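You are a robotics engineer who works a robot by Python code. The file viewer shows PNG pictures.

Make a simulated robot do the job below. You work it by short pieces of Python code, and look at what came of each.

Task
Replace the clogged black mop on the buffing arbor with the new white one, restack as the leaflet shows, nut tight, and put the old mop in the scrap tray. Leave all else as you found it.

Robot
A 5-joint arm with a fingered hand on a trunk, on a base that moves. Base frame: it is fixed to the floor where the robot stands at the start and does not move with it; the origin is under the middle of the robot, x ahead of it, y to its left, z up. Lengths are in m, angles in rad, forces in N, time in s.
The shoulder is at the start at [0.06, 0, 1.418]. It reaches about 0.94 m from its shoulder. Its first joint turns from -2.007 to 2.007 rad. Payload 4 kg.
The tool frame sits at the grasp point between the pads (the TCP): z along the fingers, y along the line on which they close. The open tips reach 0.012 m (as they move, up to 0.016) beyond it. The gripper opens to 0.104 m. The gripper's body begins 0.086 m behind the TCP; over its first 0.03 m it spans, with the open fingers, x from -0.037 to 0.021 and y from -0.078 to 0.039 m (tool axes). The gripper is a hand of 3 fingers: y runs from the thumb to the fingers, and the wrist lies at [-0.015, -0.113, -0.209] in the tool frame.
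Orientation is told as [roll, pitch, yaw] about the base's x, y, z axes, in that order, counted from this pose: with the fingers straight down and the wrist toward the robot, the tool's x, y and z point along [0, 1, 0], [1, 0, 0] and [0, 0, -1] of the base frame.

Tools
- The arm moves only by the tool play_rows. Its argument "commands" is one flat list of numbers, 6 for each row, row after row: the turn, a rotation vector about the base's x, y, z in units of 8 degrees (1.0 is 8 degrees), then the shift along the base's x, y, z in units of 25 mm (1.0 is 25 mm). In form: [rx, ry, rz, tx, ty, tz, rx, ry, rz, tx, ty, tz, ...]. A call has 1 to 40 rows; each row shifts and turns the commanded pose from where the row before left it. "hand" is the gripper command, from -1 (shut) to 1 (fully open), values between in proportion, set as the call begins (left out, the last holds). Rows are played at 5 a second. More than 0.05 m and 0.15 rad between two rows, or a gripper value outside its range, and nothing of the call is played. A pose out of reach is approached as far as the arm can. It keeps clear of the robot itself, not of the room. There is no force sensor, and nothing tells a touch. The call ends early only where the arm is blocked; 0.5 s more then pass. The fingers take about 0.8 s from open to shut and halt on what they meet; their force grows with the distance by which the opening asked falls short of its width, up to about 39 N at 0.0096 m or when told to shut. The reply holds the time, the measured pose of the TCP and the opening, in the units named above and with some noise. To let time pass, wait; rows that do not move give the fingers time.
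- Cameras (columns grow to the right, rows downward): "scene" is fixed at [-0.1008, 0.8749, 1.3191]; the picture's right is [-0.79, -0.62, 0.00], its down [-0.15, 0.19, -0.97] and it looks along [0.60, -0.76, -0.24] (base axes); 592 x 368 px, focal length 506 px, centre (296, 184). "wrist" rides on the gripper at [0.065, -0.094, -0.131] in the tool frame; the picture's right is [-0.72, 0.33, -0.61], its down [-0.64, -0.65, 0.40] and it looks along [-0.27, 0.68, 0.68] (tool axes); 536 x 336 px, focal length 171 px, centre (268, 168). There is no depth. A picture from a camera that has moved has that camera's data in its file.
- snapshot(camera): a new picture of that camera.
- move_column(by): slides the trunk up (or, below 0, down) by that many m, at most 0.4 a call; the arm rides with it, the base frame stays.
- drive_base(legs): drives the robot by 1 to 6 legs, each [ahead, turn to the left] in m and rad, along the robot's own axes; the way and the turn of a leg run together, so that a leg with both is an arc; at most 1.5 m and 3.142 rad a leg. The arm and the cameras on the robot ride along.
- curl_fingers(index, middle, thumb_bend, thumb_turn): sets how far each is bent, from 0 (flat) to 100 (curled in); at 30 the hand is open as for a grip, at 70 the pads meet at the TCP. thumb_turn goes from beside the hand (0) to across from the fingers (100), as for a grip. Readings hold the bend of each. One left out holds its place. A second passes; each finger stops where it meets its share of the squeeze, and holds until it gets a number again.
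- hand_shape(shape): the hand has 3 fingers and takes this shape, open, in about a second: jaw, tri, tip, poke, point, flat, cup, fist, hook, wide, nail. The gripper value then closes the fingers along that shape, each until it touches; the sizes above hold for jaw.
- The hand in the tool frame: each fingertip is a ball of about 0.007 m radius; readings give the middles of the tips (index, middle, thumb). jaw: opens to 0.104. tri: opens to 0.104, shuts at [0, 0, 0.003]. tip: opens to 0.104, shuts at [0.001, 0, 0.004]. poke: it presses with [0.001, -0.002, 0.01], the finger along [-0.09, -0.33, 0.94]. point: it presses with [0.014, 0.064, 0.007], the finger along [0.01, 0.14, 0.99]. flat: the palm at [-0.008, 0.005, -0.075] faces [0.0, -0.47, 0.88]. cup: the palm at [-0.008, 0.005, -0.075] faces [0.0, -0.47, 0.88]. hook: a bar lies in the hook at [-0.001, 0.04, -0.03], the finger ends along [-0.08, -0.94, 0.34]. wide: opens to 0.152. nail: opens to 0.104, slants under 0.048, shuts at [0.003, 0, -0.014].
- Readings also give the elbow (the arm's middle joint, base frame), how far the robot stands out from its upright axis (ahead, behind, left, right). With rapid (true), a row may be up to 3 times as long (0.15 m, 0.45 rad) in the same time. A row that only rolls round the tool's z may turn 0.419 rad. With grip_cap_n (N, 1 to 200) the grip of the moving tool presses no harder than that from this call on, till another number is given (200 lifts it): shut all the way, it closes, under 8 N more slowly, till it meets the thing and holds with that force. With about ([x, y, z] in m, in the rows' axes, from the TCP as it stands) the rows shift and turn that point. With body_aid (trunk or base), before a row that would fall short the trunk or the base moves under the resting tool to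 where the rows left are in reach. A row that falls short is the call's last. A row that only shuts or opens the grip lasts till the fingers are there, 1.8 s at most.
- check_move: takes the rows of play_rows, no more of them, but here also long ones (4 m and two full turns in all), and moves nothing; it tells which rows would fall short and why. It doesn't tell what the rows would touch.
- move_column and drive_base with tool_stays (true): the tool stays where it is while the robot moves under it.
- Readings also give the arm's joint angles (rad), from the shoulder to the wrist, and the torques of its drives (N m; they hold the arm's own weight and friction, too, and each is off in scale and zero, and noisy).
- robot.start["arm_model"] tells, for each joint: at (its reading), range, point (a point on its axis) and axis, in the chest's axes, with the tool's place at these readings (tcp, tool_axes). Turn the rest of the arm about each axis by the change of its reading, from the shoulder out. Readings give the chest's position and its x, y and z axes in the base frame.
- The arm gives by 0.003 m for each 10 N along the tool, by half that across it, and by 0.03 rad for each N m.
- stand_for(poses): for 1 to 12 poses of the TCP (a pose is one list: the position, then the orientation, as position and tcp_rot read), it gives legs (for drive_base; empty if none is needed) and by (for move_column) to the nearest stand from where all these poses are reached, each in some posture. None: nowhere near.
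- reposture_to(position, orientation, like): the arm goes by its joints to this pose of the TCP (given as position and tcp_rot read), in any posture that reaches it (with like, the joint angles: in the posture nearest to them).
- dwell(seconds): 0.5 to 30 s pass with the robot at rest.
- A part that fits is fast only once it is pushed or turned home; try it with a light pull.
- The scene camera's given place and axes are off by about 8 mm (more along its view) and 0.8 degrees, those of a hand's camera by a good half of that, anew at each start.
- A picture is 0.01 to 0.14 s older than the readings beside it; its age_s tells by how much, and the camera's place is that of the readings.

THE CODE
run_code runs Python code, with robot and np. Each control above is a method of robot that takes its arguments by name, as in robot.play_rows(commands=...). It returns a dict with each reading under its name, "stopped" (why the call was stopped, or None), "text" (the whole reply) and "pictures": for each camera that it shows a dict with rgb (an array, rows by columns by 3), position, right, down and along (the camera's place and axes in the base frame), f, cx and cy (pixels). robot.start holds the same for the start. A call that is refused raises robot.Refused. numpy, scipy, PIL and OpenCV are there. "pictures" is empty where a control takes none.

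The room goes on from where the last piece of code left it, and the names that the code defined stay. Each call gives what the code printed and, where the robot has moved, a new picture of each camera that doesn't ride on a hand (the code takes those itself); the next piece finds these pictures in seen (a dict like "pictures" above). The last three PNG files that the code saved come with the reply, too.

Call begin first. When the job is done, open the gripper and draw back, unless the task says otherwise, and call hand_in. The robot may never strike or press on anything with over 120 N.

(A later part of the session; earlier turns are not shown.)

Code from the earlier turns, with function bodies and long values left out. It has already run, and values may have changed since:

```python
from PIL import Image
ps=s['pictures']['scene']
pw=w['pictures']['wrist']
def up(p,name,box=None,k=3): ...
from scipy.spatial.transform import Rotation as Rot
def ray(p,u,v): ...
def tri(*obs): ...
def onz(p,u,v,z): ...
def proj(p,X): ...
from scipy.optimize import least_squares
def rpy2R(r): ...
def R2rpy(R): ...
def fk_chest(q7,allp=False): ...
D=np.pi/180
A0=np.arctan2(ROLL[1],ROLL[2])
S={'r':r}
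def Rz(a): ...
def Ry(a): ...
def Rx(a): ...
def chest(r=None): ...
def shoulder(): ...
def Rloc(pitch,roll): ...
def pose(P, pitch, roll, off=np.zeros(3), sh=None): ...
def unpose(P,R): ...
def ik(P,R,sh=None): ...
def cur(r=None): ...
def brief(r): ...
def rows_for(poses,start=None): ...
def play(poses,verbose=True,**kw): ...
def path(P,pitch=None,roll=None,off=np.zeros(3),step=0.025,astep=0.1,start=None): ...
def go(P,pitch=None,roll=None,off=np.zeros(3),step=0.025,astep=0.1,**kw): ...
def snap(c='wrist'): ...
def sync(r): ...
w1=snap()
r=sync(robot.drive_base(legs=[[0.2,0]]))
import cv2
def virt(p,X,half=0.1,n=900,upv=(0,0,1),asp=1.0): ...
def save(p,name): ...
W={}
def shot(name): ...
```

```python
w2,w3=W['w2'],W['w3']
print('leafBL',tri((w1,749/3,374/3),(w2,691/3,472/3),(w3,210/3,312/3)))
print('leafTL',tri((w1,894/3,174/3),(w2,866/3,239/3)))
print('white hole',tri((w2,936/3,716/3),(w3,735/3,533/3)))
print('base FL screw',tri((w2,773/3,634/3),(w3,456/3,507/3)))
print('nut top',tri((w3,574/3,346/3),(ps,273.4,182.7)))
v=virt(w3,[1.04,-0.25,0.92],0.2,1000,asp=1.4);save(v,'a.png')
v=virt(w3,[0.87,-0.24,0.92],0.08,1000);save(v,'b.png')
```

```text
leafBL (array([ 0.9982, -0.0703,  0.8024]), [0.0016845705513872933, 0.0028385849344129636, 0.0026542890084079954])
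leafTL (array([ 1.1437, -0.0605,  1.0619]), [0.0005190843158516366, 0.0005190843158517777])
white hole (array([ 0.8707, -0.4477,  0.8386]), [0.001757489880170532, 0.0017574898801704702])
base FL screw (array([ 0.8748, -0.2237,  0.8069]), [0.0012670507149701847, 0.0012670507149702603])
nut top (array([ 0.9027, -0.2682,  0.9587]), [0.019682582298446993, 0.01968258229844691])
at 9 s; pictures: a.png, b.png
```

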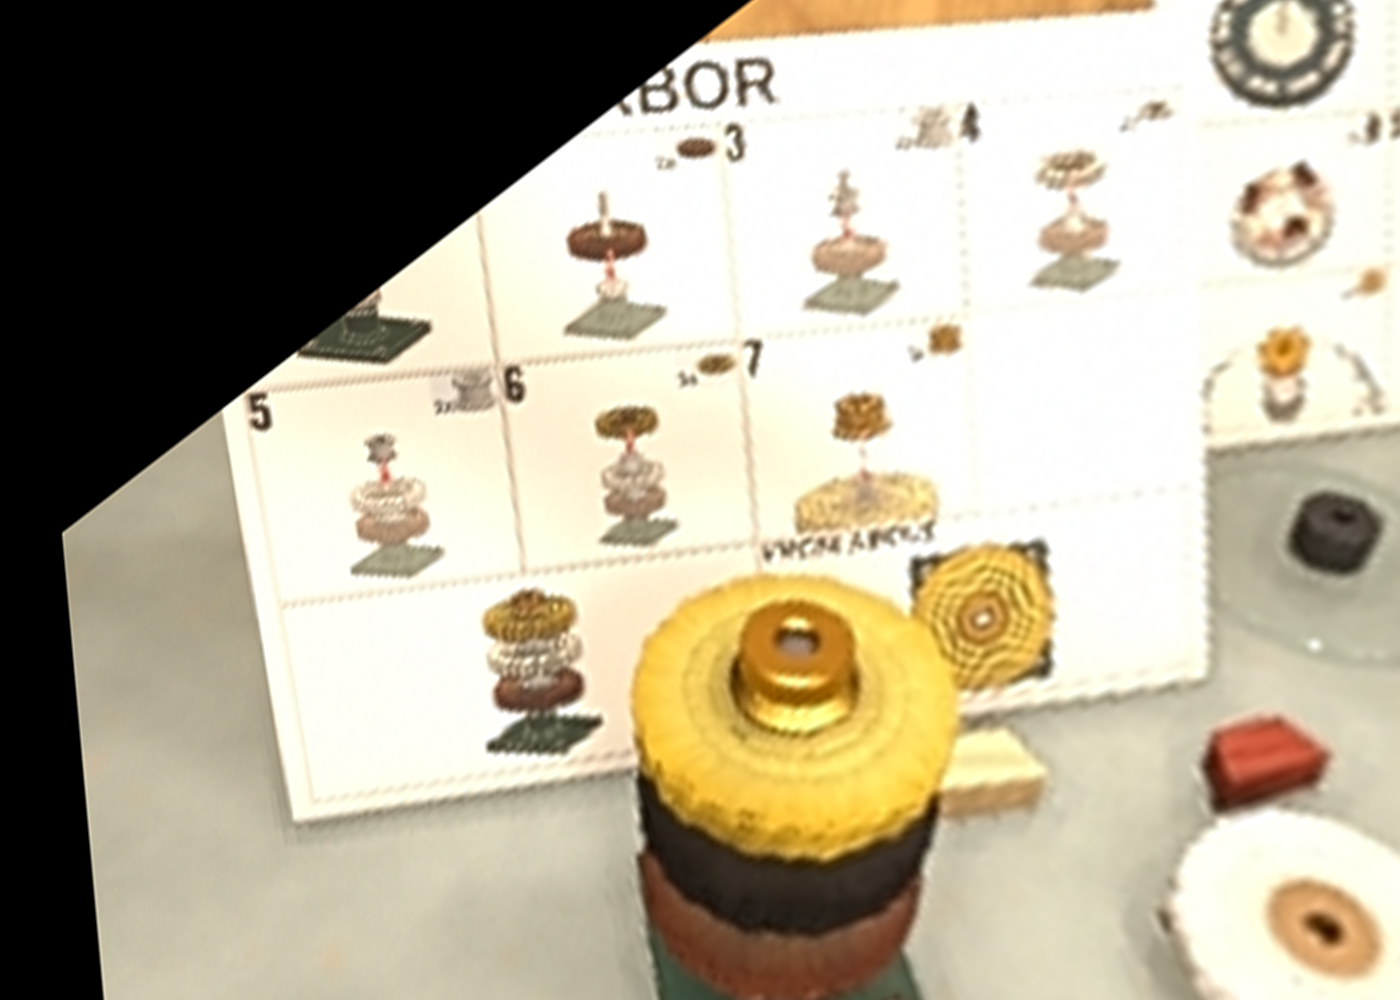

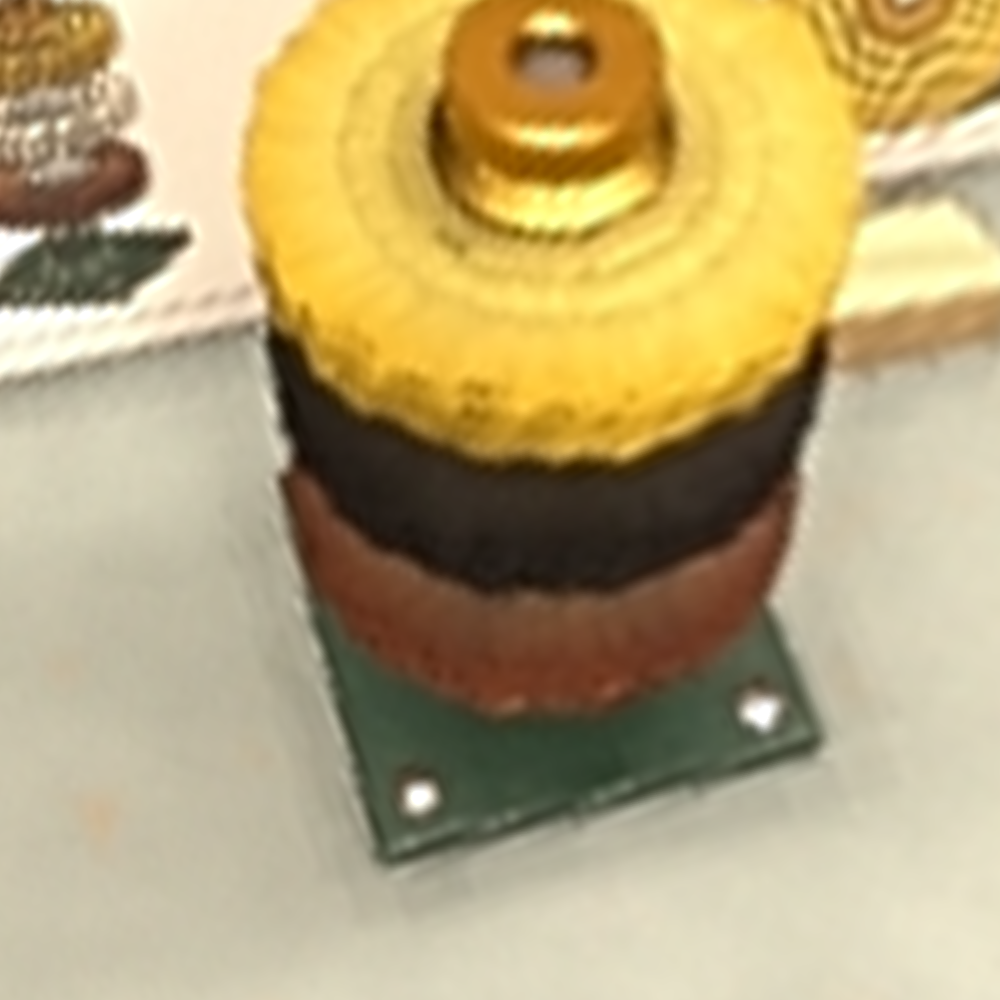

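```python
print('edge',onz(w3,0,684/3,0.80),onz(w3,400/3,668/3,0.80),onz(w3,810/3,641/3,0.80))
print('red',onz(w3,890/3,1000/3,0.0),onz(w3,890/3,1000/3,0.3),'wall',onz(w3,900/3,800/3,0),onz(w3,925/3,970/3,0))
go([0.62,-0.38,1.12],A0,0)
go([0.42,-0.48,1.12],A0,0);shot('w4');up(W['w4'],'a.png',None,3)
```

```text
edge [ 0.7568 -0.058   0.8   ] [ 0.7582 -0.2075  0.8   ] [ 0.7726 -0.555   0.8   ]
red [ 0.0585 -1.3203  0.    ] [ 0.2108 -1.0456  0.3   ] wall [ 0.4653 -1.4886  0.    ] [ 0.0727 -1.462   0.    ]
t 10.5 P [0.6216, -0.379, 1.1209] rpy [0.004, 0.001, -0.842] w 0.1037 bend [30.0, 30.0, 30.0, 97.0] q [0.838, 0.717, 0.0, 2.072, 0.0, -0.291, 0.005] tq [1.64, -14.76, -0.68, -4.64, 0.1, -0.74, -0.02] chest [0.201, -0.0003, 1.4176]  
  err mm [1.6 1.  0.9] deg [ 0.1953 -0.1328  0.0204]
t 13.5 P [0.4212, -0.4802, 1.1161] rpy [0.001, 0.002, -1.281] w 0.1037 bend [30.0, 30.0, 30.0, 97.0] q [1.278, 0.703, 0.0, 2.128, 0.0, -0.335, 0.0] tq [1.29, -14.67, -0.59, -4.36, 0.05, -0.59, 0.0] chest [0.2012, -0.0001, 1.4176]  
  err mm [ 1.2 -0.2 -3.9] deg [ 0.1262 -0.0221 -0.0385]
at 14 s; pictures: scene, a.png
```

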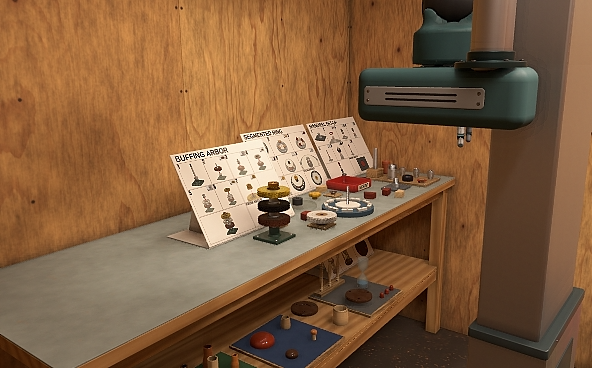

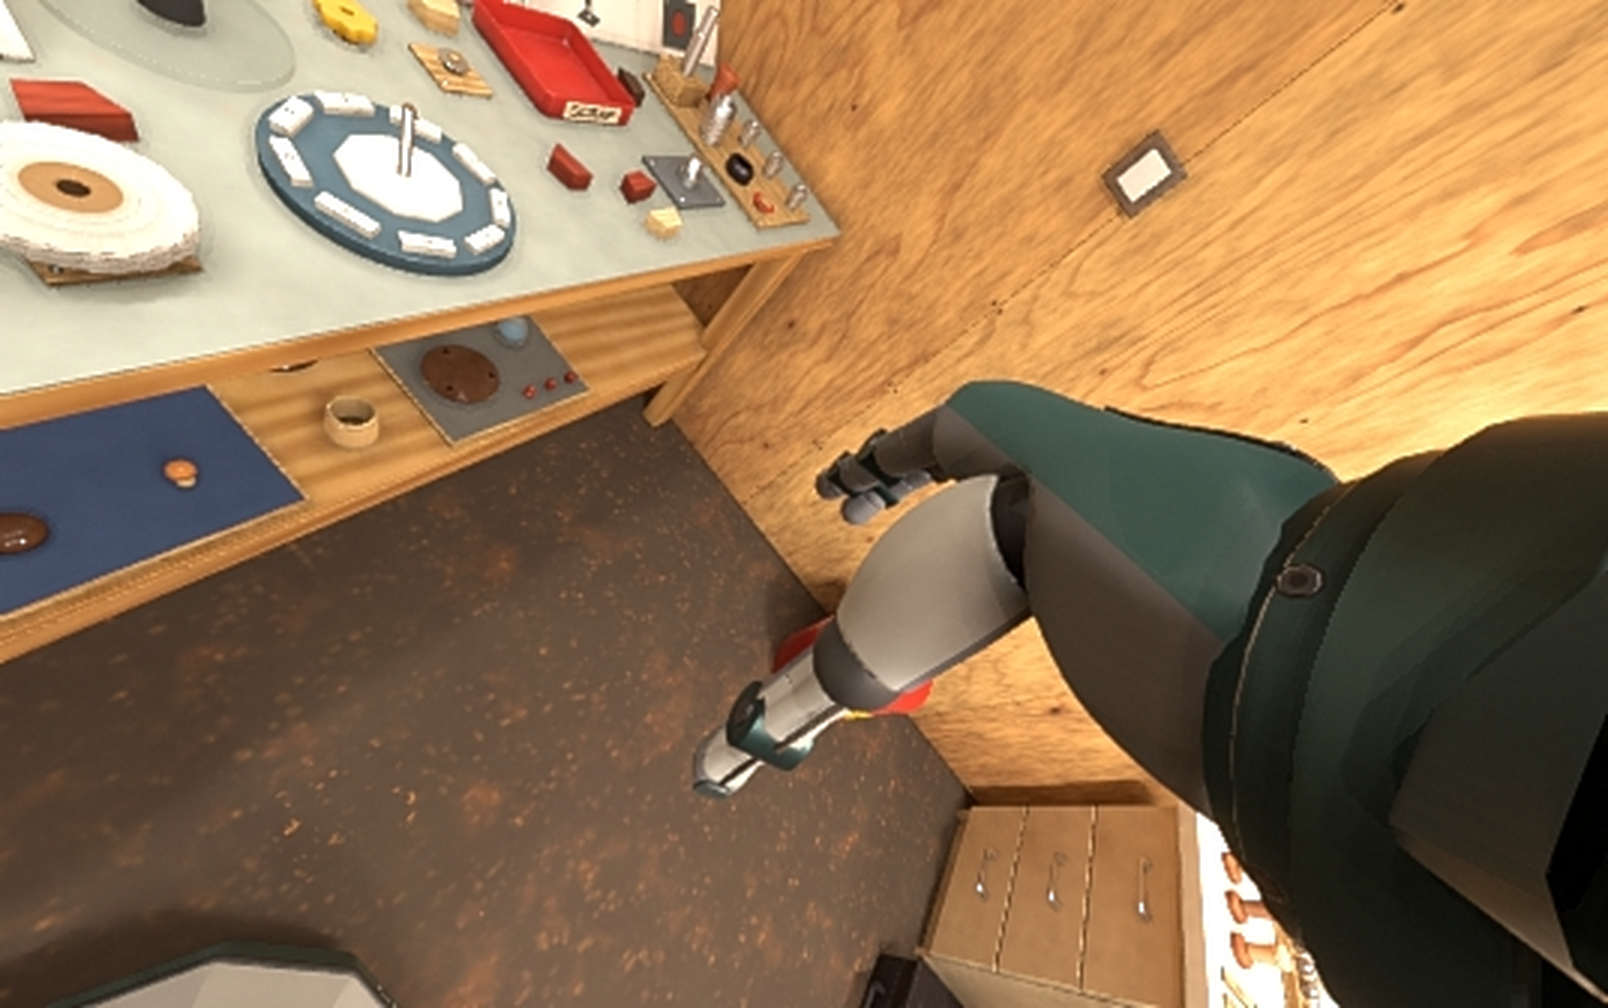

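```python
w4=W['w4']
print('tray',[onz(w4,u/3,v/3,0.825) for u,v in [(545,97),(633,103),(570,22),(478,2)]])
print('edge',onz(w4,0,394/3,0.8),onz(w4,838/3,235/3,0.8))
go([0.62,-0.3,1.12],A0,0,verbose=False);go([0.66,0.0,1.13],A0,0)
a=np.arctan2(-0.52,0.17)
r=sync(robot.drive_base(legs=[[0,a],[np.hypot(0.52,0.17),0],[0,-a]]));print(r['robot x, y, heading'],r['chest axes'])
shot('w5');up(W['w5'],'a.png',None,3)
```

```text
tray [array([ 1.0119, -0.892 ,  0.825 ]), array([ 1.0271, -1.0468,  0.825 ]), array([ 1.1619, -1.0379,  0.825 ]), array([ 1.1499, -0.8968,  0.825 ])]
edge [ 0.7582 -0.3757  0.8   ] [ 0.7932 -1.4225  0.8   ]
t 20.0 P [0.6631, -0.0001, 1.1275] rpy [0.0, 0.005, -0.033] w 0.1037 bend [30.0, 30.0, 30.0, 97.0] q [0.033, 0.557, 0.0, 2.473, 0.0, -0.529, -0.002] tq [0.93, -11.45, -0.42, -2.95, 0.06, -0.68, 0.04] chest [0.2014, 0.0002, 1.4176]  
  err mm [ 3.1 -0.1 -2.5] deg [0.01   0.2863 0.227 ]
t 29.4 P [0.8249, -0.5135, 1.1285] rpy [0.001, 0.003, -0.022] w 0.1037 bend [30.0, 30.0, 30.0, 97.0] q [0.031, 0.559, 0.0, 2.473, 0.0, -0.532, 0.002] tq [1.05, -11.82, -0.84, -2.83, 0.03, -0.59, 0.1] chest [0.3645, -0.5219, 1.419]  
[0.3622, -0.5221, 0.01] [[0.9999, 0.0118, 0.0], [-0.0118, 0.9999, -0.0003], [0.0, 0.0003, 1.0]]
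at 29 s; pictures: scene, a.png
```

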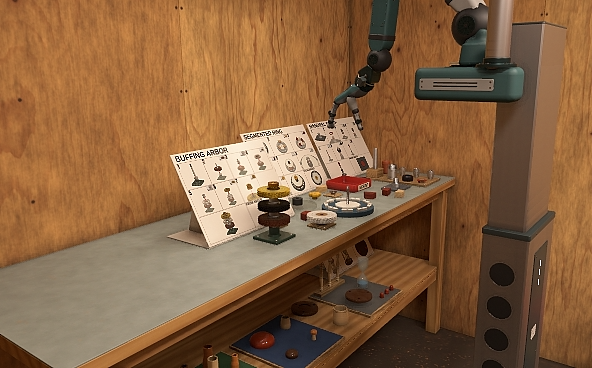

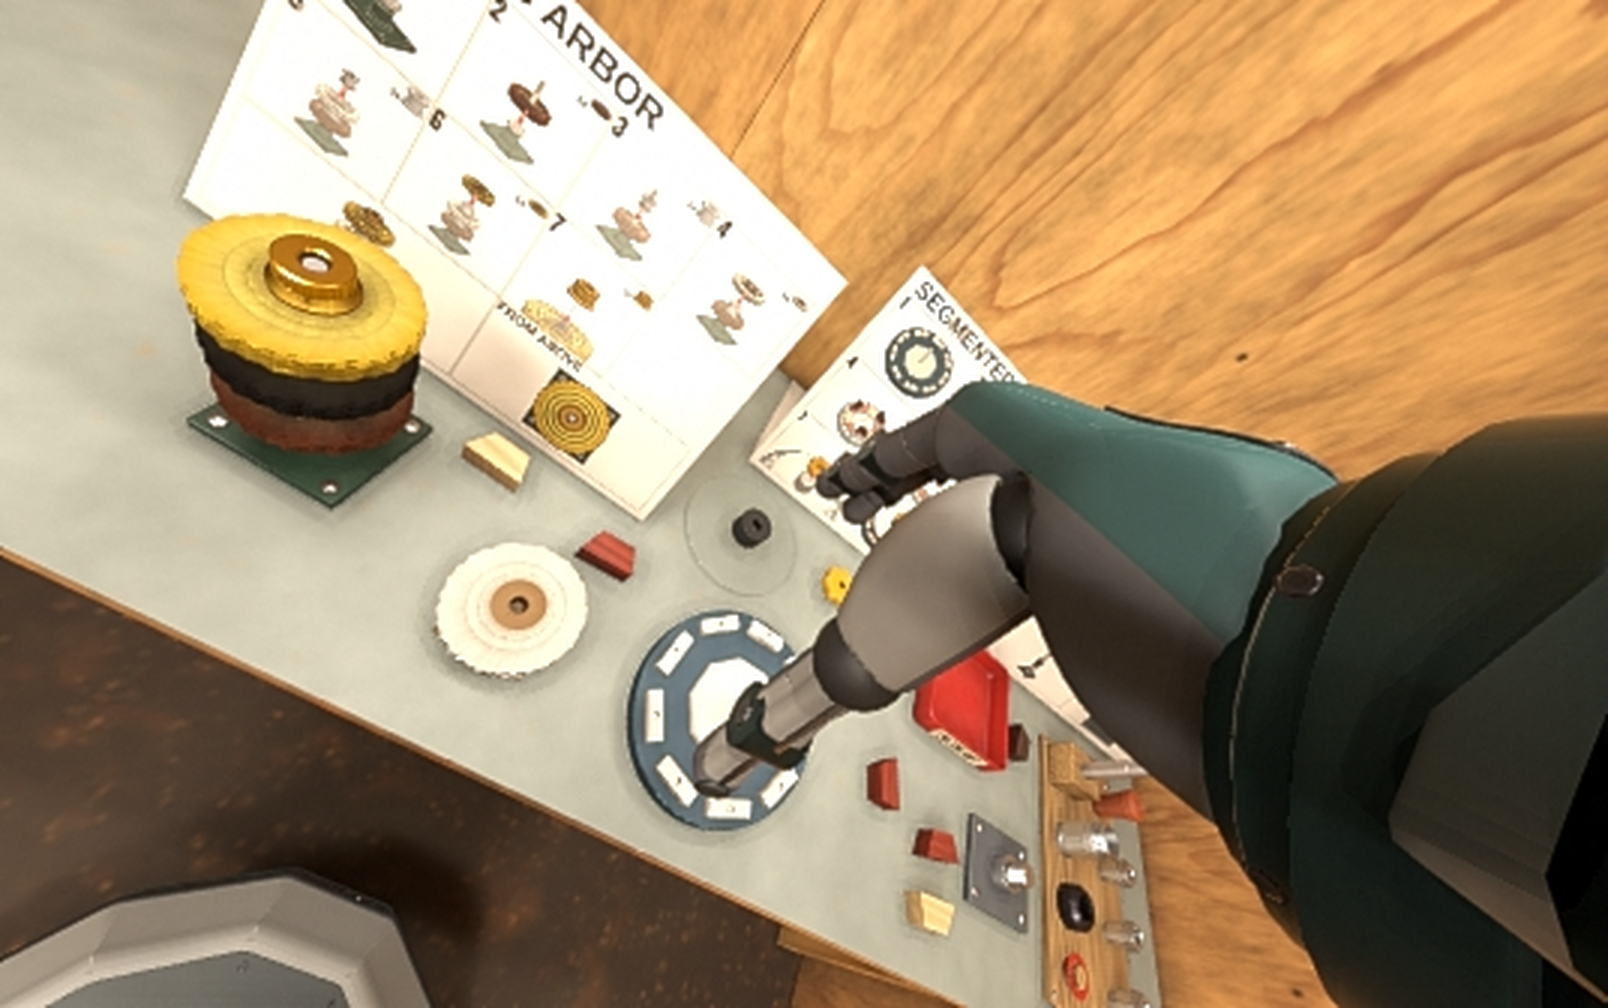

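```python
r=sync(robot.dwell(seconds=0.5))
Z=[0,0,0,0,0,0]
FT={}
ims=[]
for shp in ['wide','jaw','tri','tip']:
    r=robot.hand_shape(shape=shp);FT[shp]=[]
    print(shp,r['grip_width'],r['bend'],r['fingertips'])
    for h in [1,0.6,0.3,0,-0.2,-0.4,-0.7]:
        r=robot.play_rows(commands=Z*2,hand=h);FT[shp].append((h,r['grip_width'],r['bend'],r['fingertips']))
        print('  ',h,r['grip_width'],r['bend'],r['fingertips'],r['position'])
        if h==-0.4 and shp in('jaw','tri','tip') or (h==0.3 and shp=='wide'):
            a=cv2.resize(snap()['rgb'][100:300,200:400],(500,500),interpolation=cv2.INTER_CUBIC)
            b=cv2.resize(snap('scene')['rgb'][65:145,310:390],(500,500),interpolation=cv2.INTER_CUBIC)
            ims.append(np.vstack([a,b]))
save(np.hstack(ims),'a.png');S['r']=r
```

```text
t 29.9 P [0.8249, -0.5134, 1.1284] rpy [0.001, 0.003, -0.022] w 0.1037 bend [30.0, 30.0, 30.0, 97.0] q [0.03, 0.559, 0.0, 2.473, 0.0, -0.532, 0.003] tq [1.23, -11.75, -0.88, -3.08, 0.02, -0.6, 0.06] chest [0.3645, -0.522, 1.419]  
wide 0.1505 [14.0, 17.0, 0.0, 100.0] [[0.0057, 0.0817, -0.0148], [-0.0111, 0.0821, -0.0112], [-0.0009, -0.0824, -0.0141]]
   1 0.1512 [14.0, 16.0, 0.0, 100.0] [[0.0057, 0.0817, -0.0148], [-0.0118, 0.0827, -0.0135], [0.0006, -0.0834, -0.0151]] [0.8249, -0.5135, 1.1284]
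   0.6 0.1226 [26.0, 25.0, 0.0, 98.0] [[0.0056, 0.0669, -0.0031], [-0.011, 0.0681, -0.0004], [0.0004, -0.067, -0.0031]] [0.825, -0.5135, 1.1284]
   0.3 0.099 [32.0, 32.0, 32.0, 97.0] [[0.0064, 0.0566, 0.0041], [-0.0111, 0.056, 0.0041], [0.0001, -0.0572, 0.0025]] [0.825, -0.5135, 1.1284]
   0 0.0755 [42.0, 42.0, 41.0, 99.0] [[0.0062, 0.0424, 0.0041], [-0.011, 0.044, 0.004], [-0.0002, -0.0414, 0.0038]] [0.825, -0.5135, 1.1284]
   -0.2 0.061 [47.0, 47.0, 46.0, 100.0] [[0.0064, 0.0378, 0.004], [-0.0104, 0.0369, 0.0037], [0.0002, -0.0377, 0.0031]] [0.825, -0.5135, 1.1284]
   -0.4 0.0452 [53.0, 52.0, 53.0, 100.0] [[0.0058, 0.0298, 0.0038], [-0.0115, 0.0297, 0.0036], [0.0006, -0.0304, 0.0021]] [0.8249, -0.5135, 1.1284]
   -0.7 0.0208 [63.0, 61.0, 63.0, 100.0] [[0.0062, 0.0167, 0.0041], [-0.0114, 0.0187, 0.0042], [0.0005, -0.0163, 0.0034]] [0.8249, -0.5135, 1.1284]
jaw 0.0961 [32.0, 31.0, 34.0, 98.0] [[0.0073, 0.0568, 0.0033], [-0.0106, 0.0579, 0.0037], [-0.0008, -0.0593, 0.0022]]
   1 0.0961 [31.0, 30.0, 34.0, 97.0] [[0.0058, 0.0584, 0.0031], [-0.0101, 0.0588, 0.0037], [-0.0006, -0.0603, 0.0015]] [0.8249, -0.5135, 1.1284]
   0.6 0.0837 [38.0, 38.0, 38.0, 99.0] [[0.0061, 0.0475, 0.0041], [-0.0109, 0.0486, 0.0044], [-0.0007, -0.0489, 0.0023]] [0.825, -0.5135, 1.1284]
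   0.3 0.0679 [44.0, 44.0, 43.0, 99.0] [[0.0052, 0.0395, 0.0039], [-0.0111, 0.041, 0.0041], [-0.001, -0.041, 0.0032]] [0.8249, -0.5135, 1.1284]
   0 0.0517 [51.0, 50.0, 50.0, 100.0] [[0.0061, 0.0319, 0.004], [-0.0106, 0.0329, 0.0045], [0.0006, -0.0337, 0.0029]] [0.825, -0.5135, 1.1284]
   -0.2 0.0393 [54.0, 54.0, 55.0, 100.0] [[0.0065, 0.0274, 0.0044], [-0.0114, 0.0273, 0.0037], [0.0004, -0.0276, 0.0038]] [0.825, -0.5135, 1.1284]
   -0.4 0.0313 [58.0, 58.0, 58.0, 100.0] [[0.0063, 0.0228, 0.0041], [-0.0116, 0.0233, 0.0039], [0.0, -0.0242, 0.0034]] [0.825, -0.5135, 1.1284]
   -0.7 0.0157 [69.0, 66.0, 65.0, 100.0] [[0.0068, 0.0111, 0.0031], [-0.0111, 0.0131, 0.003], [0.0013, -0.0092, 0.0012]] [0.8249, -0.5135, 1.1284]
tri 0.0957 [31.0, 31.0, 35.0, 98.0] [[0.0081, 0.0571, 0.0035], [-0.0095, 0.0578, 0.0038], [-0.0001, -0.058, 0.0021]]
   1 0.0957 [30.0, 30.0, 35.0, 97.0] [[0.008, 0.0573, 0.0039], [-0.0094, 0.0595, 0.0043], [0.0003, -0.0589, 0.0006]] [0.8249, -0.5135, 1.1284]
   0.6 0.0826 [38.0, 38.0, 38.0, 99.0] [[0.009, 0.0476, 0.0041], [-0.009, 0.048, 0.004], [-0.0003, -0.0477, 0.0031]] [0.825, -0.5135, 1.1284]
   0.3 0.0674 [44.0, 44.0, 44.0, 99.0] [[0.0083, 0.0396, 0.0036], [-0.0083, 0.0416, 0.0044], [-0.0004, -0.041, 0.0033]] [0.8249, -0.5135, 1.1284]
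   0 0.0503 [50.0, 51.0, 52.0, 100.0] [[0.0088, 0.0332, 0.0038], [-0.009, 0.0329, 0.0044], [0.0001, -0.0327, 0.0028]] [0.825, -0.5135, 1.1284]
   -0.2 0.0401 [55.0, 54.0, 55.0, 100.0] [[0.0094, 0.0274, 0.0042], [-0.009, 0.0273, 0.0038], [0.0003, -0.0282, 0.0033]] [0.825, -0.5135, 1.1284]
   -0.4 0.0294 [59.0, 59.0, 59.0, 100.0] [[0.0095, 0.0212, 0.0039], [-0.0094, 0.0212, 0.0039], [0.0002, -0.0207, 0.0034]] [0.8249, -0.5135, 1.1284]
   -0.7 0.0157 [64.0, 64.0, 64.0, 100.0] [[0.0093, 0.0147, 0.0034], [-0.0084, 0.0146, 0.0044], [-0.0001, -0.0161, 0.003]] [0.825, -0.5135, 1.1284]
tip 0.0964 [30.0, 92.0, 35.0, 98.0] [[0.0023, 0.0571, 0.0031], [-0.0089, -0.0032, -0.0451], [0.0004, -0.0582, 0.0016]]
   1 0.0954 [32.0, 93.0, 33.0, 97.0] [[0.0012, 0.0551, 0.0031], [-0.0098, -0.004, -0.0469], [0.0003, -0.0589, 0.0016]] [0.8249, -0.5135, 1.1284]
   0.6 0.0873 [40.0, 93.0, 40.0, 99.0] [[0.0004, 0.0417, 0.0069], [-0.0098, -0.0041, -0.0481], [-0.0002, -0.0414, 0.0042]] [0.825, -0.5135, 1.1284]
   0.3 0.0666 [44.0, 93.0, 44.0, 100.0] [[-0.0007, 0.0401, 0.0044], [-0.0089, -0.004, -0.0469], [-0.0003, -0.0419, 0.0033]] [0.825, -0.5135, 1.1284]
   0 0.0514 [50.0, 93.0, 50.0, 100.0] [[0.0001, 0.0325, 0.0039], [-0.0089, -0.004, -0.0469], [-0.0001, -0.0338, 0.0033]] [0.8249, -0.5135, 1.1284]
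   -0.2 0.0392 [54.0, 93.0, 56.0, 100.0] [[0.0005, 0.0281, 0.0035], [-0.0089, -0.004, -0.0469], [-0.0008, -0.0274, 0.0032]] [0.825, -0.5135, 1.1284]
   -0.4 0.0308 [57.0, 93.0, 58.0, 100.0] [[-0.0001, 0.0231, 0.0043], [-0.0089, -0.004, -0.0469], [-0.0002, -0.0231, 0.0036]] [0.825, -0.5135, 1.1284]
   -0.7 0.0152 [66.0, 94.0, 65.0, 100.0] [[0.0016, 0.0135, 0.0037], [-0.0094, -0.0042, -0.048], [0.0001, -0.0146, 0.0025]] [0.825, -0.5135, 1.1284]
at 66 s; pictures: scene, a.png
```

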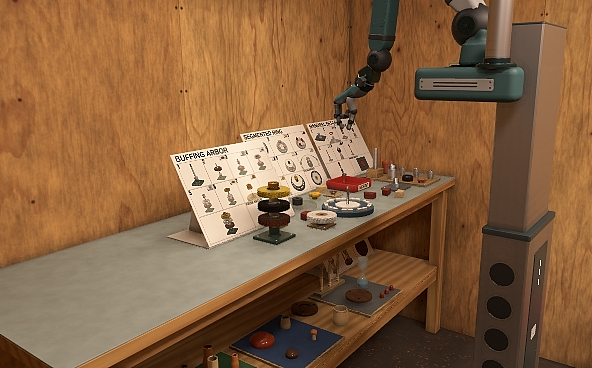

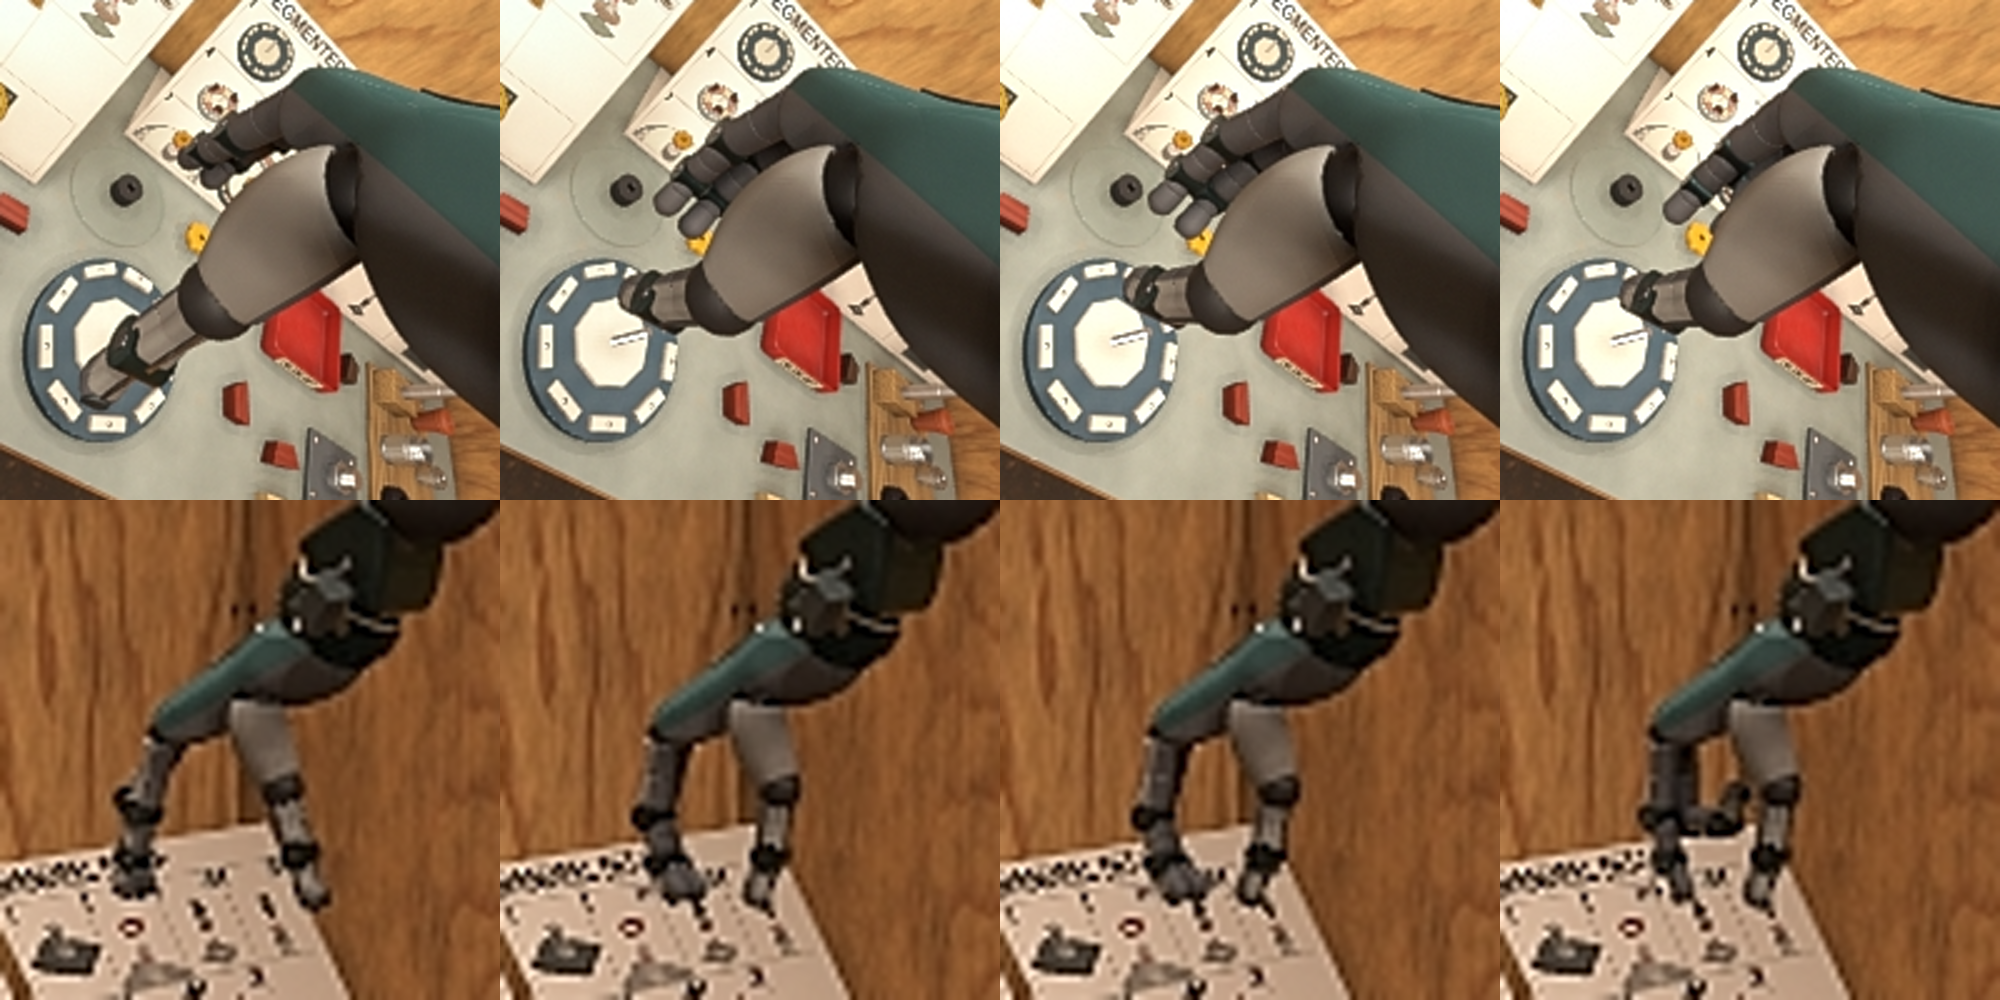

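```python
robot.hand_shape(shape='jaw');S['r']=robot.play_rows(commands=Z*2,hand=1)
def settle(t=0.5):
    S['r']=robot.dwell(seconds=t);return S['r']
views=[([0.88,-0.48,1.03],A0,0),([0.90,-0.38,1.03],A0,0),([0.92,-0.36,1.04],A0+0.15,0.6),([0.90,-0.30,1.05],A0-0.1,-0.5),([0.90,-0.26,1.04],A0,0),([0.86,-0.18,1.05],A0,0.7),([0.84,-0.36,1.05],A0+0.4,0.0),([0.93,-0.42,1.05],A0+0.3,-0.4)]
for i,(P,p,ro) in enumerate(views):
    go(P,p,ro,verbose=False);e0=cur()[0]-S['cmd'][0];settle();print(i,e0*1000,(cur()[0]-S['cmd'][0])*1000,Rot.from_matrix(cur()[1]@S['cmd'][1].T).as_rotvec()/D,S['r']['chest position']);shot(f'c{i}')
save(np.vstack([np.hstack([W[f'c{i}']['rgb'] for i in range(j,j+2)]) for j in range(0,8,2)]),'a.png')
```

```text
0 [ 3.1 -0.6  0.3] [ 3.3 -0.5  0.2] [-0.0572 -0.0032 -0.1824] [0.3647, -0.5221, 1.419]
1 [ 2.6  1.2 -1.8] [ 1.3  1.8 -0.6] [-0.018   0.2916 -0.0115] [0.3653, -0.521, 1.419]
2 [0.3 1.4 0. ] [0.4 1.3 0. ] [-0.038  -0.2391  0.2302] [0.3653, -0.5212, 1.419]
3 [ 0.1  1.2 -1.3] [ 0.3  1.5 -1.5] [-0.0286  0.2138  0.0339] [0.3653, -0.5211, 1.419]
4 [-0.3  0.2 -2.3] [-0.3  0.3 -2.2] [-0.0247 -0.0772  0.1566] [0.3653, -0.5211, 1.419]
5 [ 0.8  0.9 -1.7] [ 0.7  1.  -1.7] [-0.1041 -0.0231  0.2856] [0.3653, -0.5211, 1.419]
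6 [-0.8  0.7 -3.7] [-0.6  0.8 -3.7] [-0.0498 -0.0174  0.113 ] [0.3652, -0.5211, 1.419]
7 [ 1.6  1.1 -1.4] [ 1.4  1.1 -0.9] [ 0.1822  0.0989 -0.0632] [0.3652, -0.5211, 1.419]
at 93 s; pictures: scene, a.png
```

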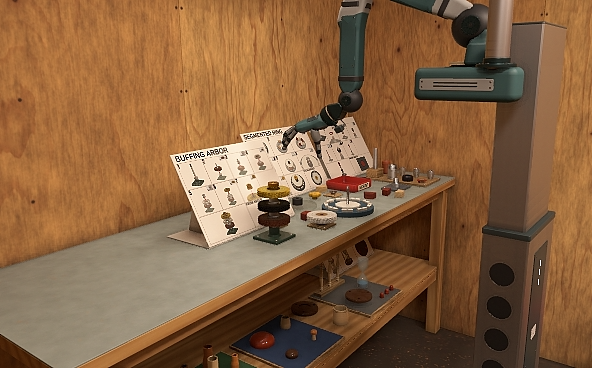

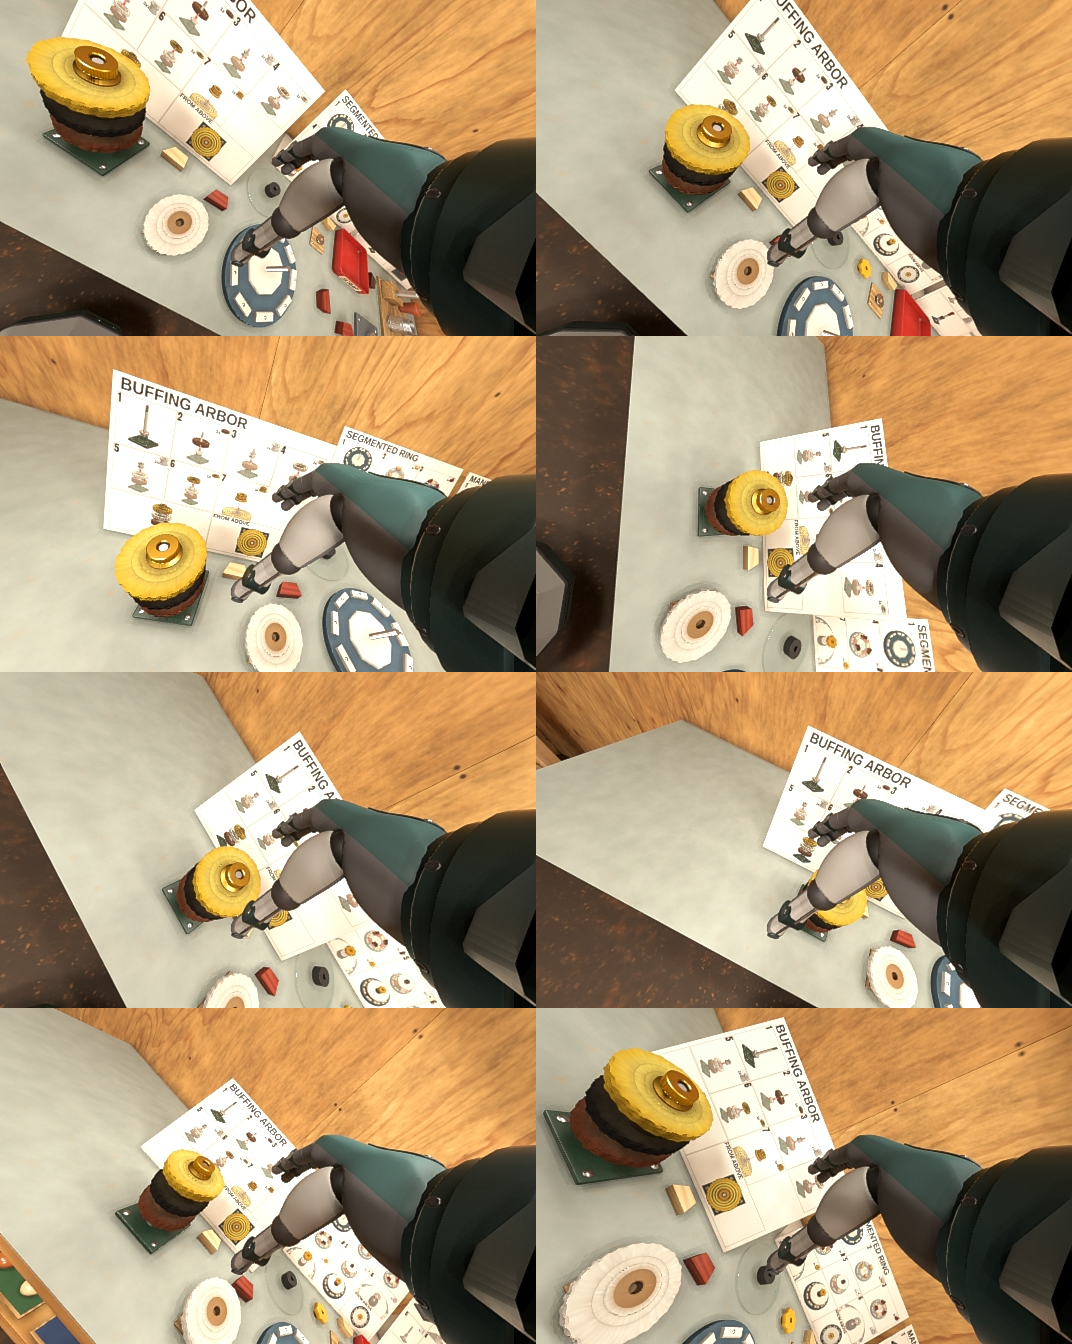

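```python
names=['w2','w3','w5']+[f'c{i}' for i in range(8)]
mask=np.full((336,536),255,np.uint8)
poly=np.array([(265,158),(285,138),(320,120),(380,128),(445,148),(480,135),(536,132),(536,336),(425,336),(395,285),(345,225),(335,215),(295,245),(270,262),(235,272),(225,255),(245,222),(270,205),(280,180)])
cv2.fillPoly(mask,[poly],0)
sift=cv2.SIFT_create(contrastThreshold=0.02,enable_precise_upscale=True) if cv2.__version__>='4.8' or cv2.__version__.startswith('4.1') else cv2.SIFT_create(contrastThreshold=0.02)
print(cv2.__version__)
def feats(p):
    # features in three upright virtual views, to cut down the stretch of the wide lens
    uv=[];ds=[]
    for X in ([1.07,-0.2,0.93],[1.1,-0.55,0.88],[0.88,-0.55,0.8]):
        o=p['position'];a=np.array(X)-o
        if a@p['along']/np.linalg.norm(a)<0.4: continue
        v=virt(p,X,0.22,500);m=virt({**p,'rgb':mask},X,0.22,500)['rgb'];m=cv2.erode((m>200).astype(np.uint8),np.ones((11,11)))
        k,d=sift.detectAndCompute(cv2.cvtColor(v['rgb'],cv2.COLOR_RGB2GRAY),m)
        for kk,dd in zip(k,d if d is not None else []):
            o,dr=ray(v,kk.pt[0]+.5,kk.pt[1]+.5);uv.append(proj(p,o+dr));ds.append(dd)
    return np.array(uv),np.array(ds,np.float32)
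F={n:feats(W[n]) for n in names};print({n:len(F[n][0]) for n in names})
def camM(p):
    M=np.array([p['right'],p['down'],p['along']]).T;U,_,Vt=np.linalg.svd(M);return U@Vt
def dirs(p,uv,x):
    f=p['f']*(1+x[6]);n=(uv-[p['cx'],p['cy']])/f;n=n*(1+x[7]*(n**2).sum(1,keepdims=True))
    d=np.c_[n,np.ones(len(n))];M=camM(p);d=d@(M@Rot.from_rotvec(x[:3]).as_matrix()).T
    return p['position']+M@x[3:6],d/np.linalg.norm(d,axis=1,keepdims=True)
def epi(a,b,ua,ub,x):
    o1,d1=dirs(W[a],ua,x);o2,d2=dirs(W[b],ub,x);t=o2-o1
    n1=np.cross(t,d1);n2=np.cross(t,d2);e=(n1*d2).sum(1)
    return e/np.sqrt((n1**2).sum(1)+(n2**2).sum(1))*170
bf=cv2.BFMatcher();MT=[]
for i,a in enumerate(names):
    for b in names[i+1:]:
        ms=bf.knnMatch(F[a][1],F[b][1],k=3);g=[]
        for m in ms:
            oth=[k for k in m[1:] if np.linalg.norm(F[b][0][k.trainIdx]-F[b][0][m[0].trainIdx])>2]
            if oth and m[0].distance<0.7*oth[0].distance: g.append(m[0])
        if not g: continue
        ua=F[a][0][[m.queryIdx for m in g]];ub=F[b][0][[m.trainIdx for m in g]]
        k=abs(epi(a,b,ua,ub,np.zeros(8)))<3
        if k.sum()>5: MT.append((a,b,ua[k],ub[k]))
print(len(MT),sum(len(m[2]) for m in MT))
def res(x,free):
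    y=np.zeros(8);y[:len(x)]=x
    return np.concatenate([epi(a,b,ua,ub,y) for a,b,ua,ub in MT]+[y[:3]/0.008*.3,y[3:6]/0.005*.3])
for n in (6,8):
    s=least_squares(res,np.zeros(n),args=(n,),loss='cauchy',f_scale=0.25,x_scale=0.005)
    print(s.x,np.median(abs(res(np.zeros(n),n))),np.median(abs(s.fun)),np.sqrt(np.diag(np.linalg.inv(s.jac.T@s.jac)))*0.25)
    if n==6: XC=s.x.copy()
```

```text
4.12.0
{'w2': 992, 'w3': 2908, 'w5': 2754, 'c0': 2795, 'c1': 3282, 'c2': 2718, 'c3': 1756, 'c4': 1742, 'c5': 1425, 'c6': 2760, 'c7': 3953}
54 6977
[ 0.0085 -0.0031 -0.0074 -0.0022  0.0029 -0.0093] 0.6711421166948647 0.19587456054398555 [0.0003 0.0003 0.0001 0.0001 0.0001 0.0001]
[ 0.0095 -0.0035 -0.0072 -0.002   0.0033 -0.0121  0.0072 -0.0014] 0.6711421166948647 0.19146293942414147 [0.0003 0.0003 0.0001 0.0001 0.0001 0.0004 0.001  0.0004]
at 93 s; pictures: none, as the robot has not moved
```

```python
def fix(p):
    if p.get('fixed'): return p
    M=camM(p);M2=M@Rot.from_rotvec(XC[:3]).as_matrix()
    return {**p,'position':p['position']+M@XC[3:6],'right':M2[:,0],'down':M2[:,1],'along':M2[:,2],'fixed':True,'raw':p}
for n in list(W): W[n]=fix(W[n])
def shot(name):
    p=snap();p['r']=S['r'];W[name]=fix(p);return W[name]
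def circ(v,C,rad,col=(0,255,255),nrm=(0,0,1),n=48,dots=True):
    nrm=np.array(nrm,float);a=np.cross(nrm,[1,0.01,0.02]);a/=np.linalg.norm(a);b=np.cross(nrm,a)
    for t in np.linspace(0,2*np.pi,n,endpoint=False):
        q=proj(v,np.array(C)+rad*(a*np.cos(t)+b*np.sin(t)))
        cv2.circle(v['rgb'],(int(round((q[0]-.5)*16)),int(round((q[1]-.5)*16))),20,col,-1,cv2.LINE_AA,4)
def grid(vs,cols):
    ims=[v['rgb'] if isinstance(v,dict) else v for v in vs]
    while len(ims)%cols: ims.append(np.zeros_like(ims[0]))
    return np.vstack([np.hstack(ims[i:i+cols]) for i in range(0,len(ims),cols)])
N0=tri((W['c0'],98,58),(W['c1'],715-536,127),(W['c2'],163,547-336),(W['c3'],769-536,499-336),(W['c4'],239,874-672),(W['c7'],683-536,1086-1008));print(N0)
NV=['c0','c1','c2','c3','c4','c7']
vs=[virt(W[n],N0[0]-[0,0,0.008],0.03,500) for n in NV];save(grid(vs,3),'a.png')
H0=tri((W['c0'],179,222),(W['c1'],747-536,271),(W['c2'],275,637-336),(W['c3'],700-536,624-336),(W['c6'],217,1311-1008),(W['c7'],635-536,1288-1008));print(H0)
vs2=[virt(W[n],H0[0],0.07,500) for n in ['c0','c1','c2','c3','c6','c7']];save(grid(vs2,3),'b.png')
```

```text
(array([ 0.9099, -0.2488,  0.9725]), [0.002634173861814527, 0.0017329748264178265, 0.000497665630698126, 0.0011222007035111994, 0.0003970127262965715, 0.00018529318669753555])
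(array([ 0.8675, -0.441 ,  0.8396]), [0.0010544420615279256, 0.0003535914324156375, 0.000688644178385937, 0.0008860646025586232, 0.0020070452000774657, 0.0008565576232939654])
at 93 s; pictures: a.png, b.png
```

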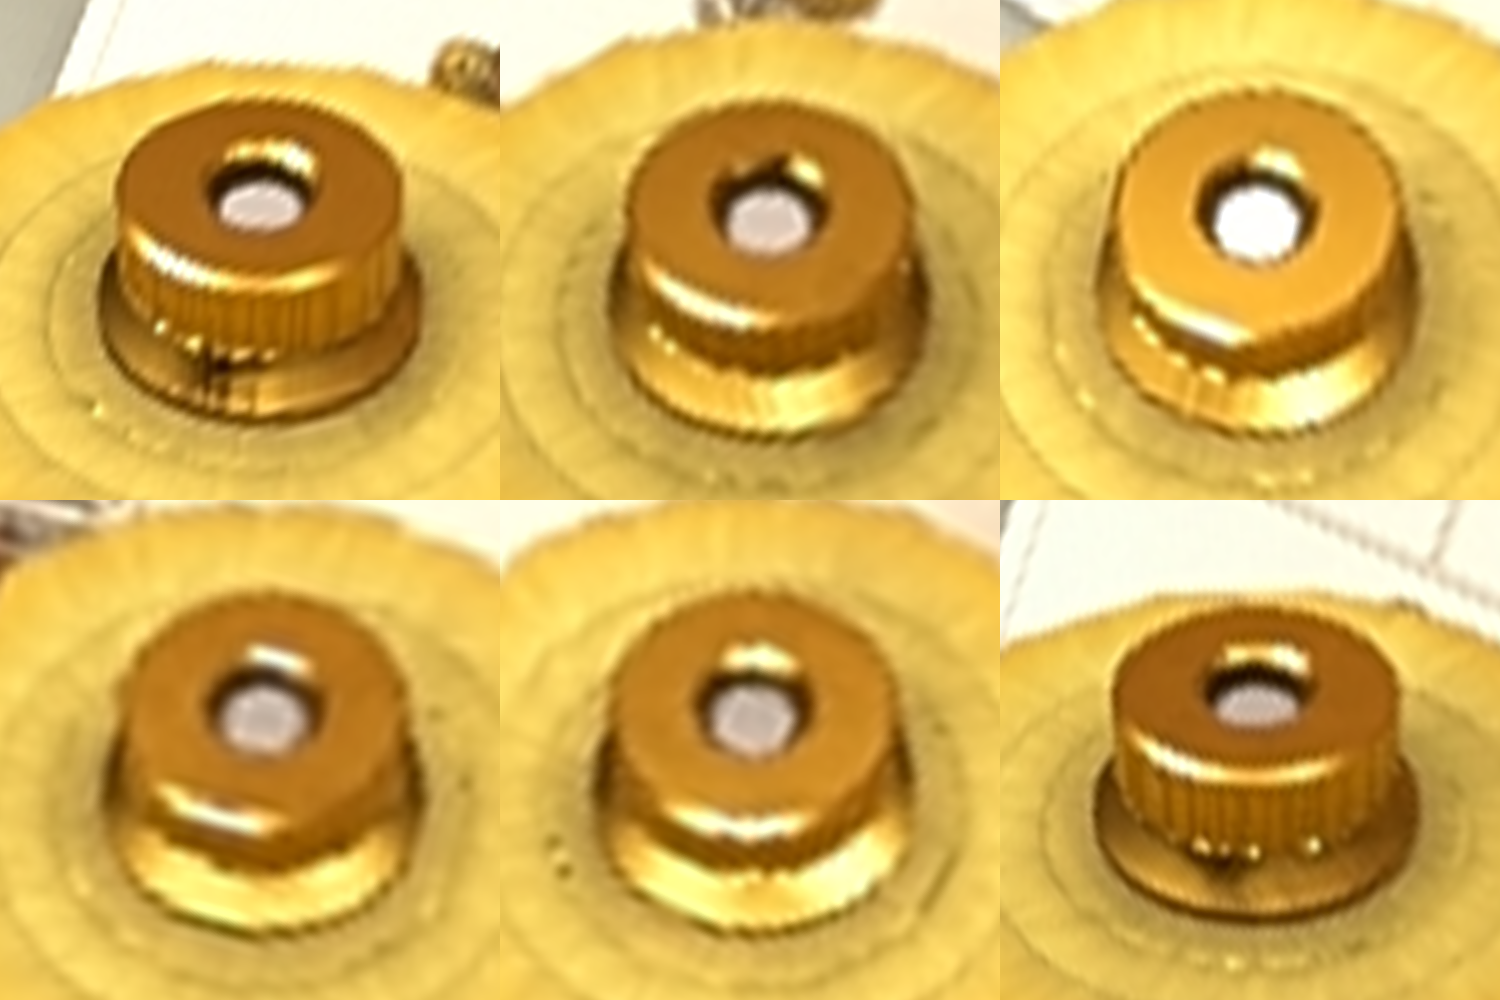

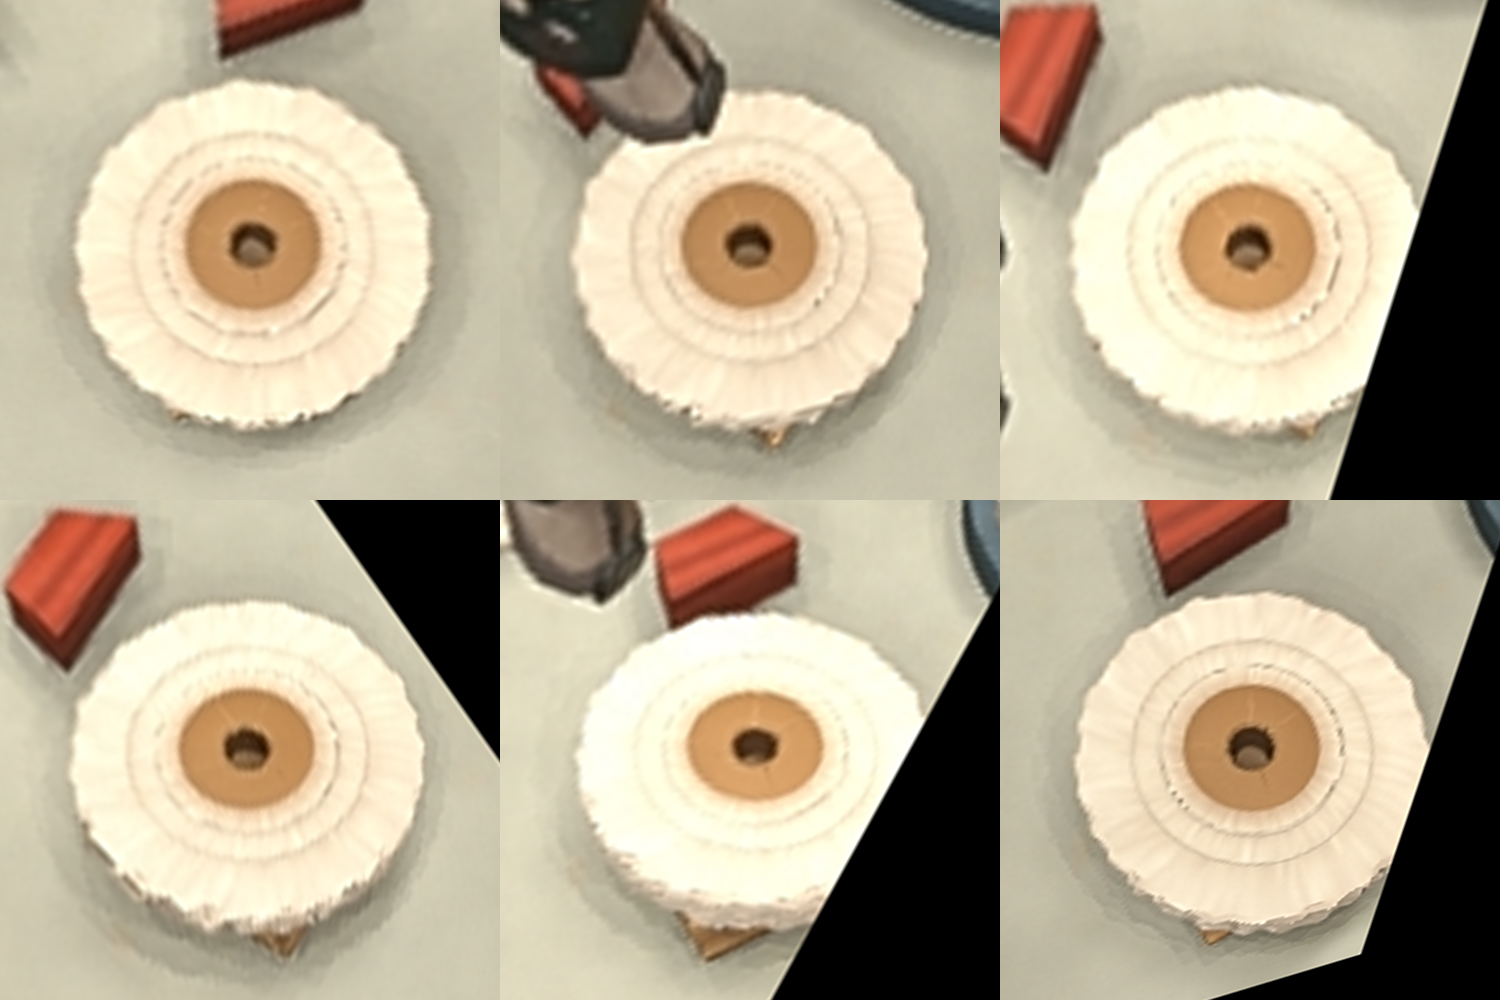

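```python
NT=tri(*[(v,*c) for v,c in zip(vs,[(260,187),(270,207),(258,213),(266,212),(255,212),(257,188)])]);print('nut top',NT)
ST=tri(*[(v,*c) for v,c in zip(vs,[(262,208),(268,220),(257,225),(266,218),(253,218),(257,208)])]);print('spindle top',ST)
FL=tri(*[(v,*c) for v,c in zip(vs,[(261,310),(270,300),(258,290),(265,292),(254,293),(257,318)])]);print('flange',FL)
WH=tri(*[(v,*c) for v,c in zip(vs2,[(253,245),(249,245),(248,247),(246,249),(255,246),(251,248)])]);print('white',WH)
# averaged scene picture
acc=[snap('scene')['rgb'].astype(float) for _ in range(4)];sc={**ps,'rgb':np.mean(acc,0).astype(np.uint8)}
up(sc,'a.png',(235,170,355,255),12)
vs3=[virt(W[n],[0.91,-0.249,0.88],0.11,700) for n in ['w1','w3','c0','c7']];vs3[0]=virt(W['c6'],[0.91,-0.249,0.88],0.11,700);save(grid(vs3,2),'b.png')
```

```text
nut top (array([ 0.9099, -0.2502,  0.9742]), [0.0010353553298653728, 0.001203299332367855, 0.0002928919272464818, 0.0009243004804172672, 0.0011983181505341904, 0.0003729081373969273])
spindle top (array([ 0.9105, -0.2499,  0.971 ]), [0.0005800529417568325, 0.0009157306003021392, 0.00044300043289655035, 0.0006521367756308279, 0.0007831922443733409, 0.0004213300247548595])
flange (array([ 0.9109, -0.2497,  0.954 ]), [0.00040498440958325766, 0.0010923789064285147, 0.00041896533563364125, 0.0006506025357903981, 0.0007636593312060567, 0.000599532484901806])
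white (array([ 0.869 , -0.4423,  0.8378]), [0.00024580985884772546, 0.00028849585383126697, 0.0003072163190648083, 0.0008558072414019161, 0.0011158819184188774, 0.0005784977614559927])
at 96 s; pictures: a.png, b.png
```

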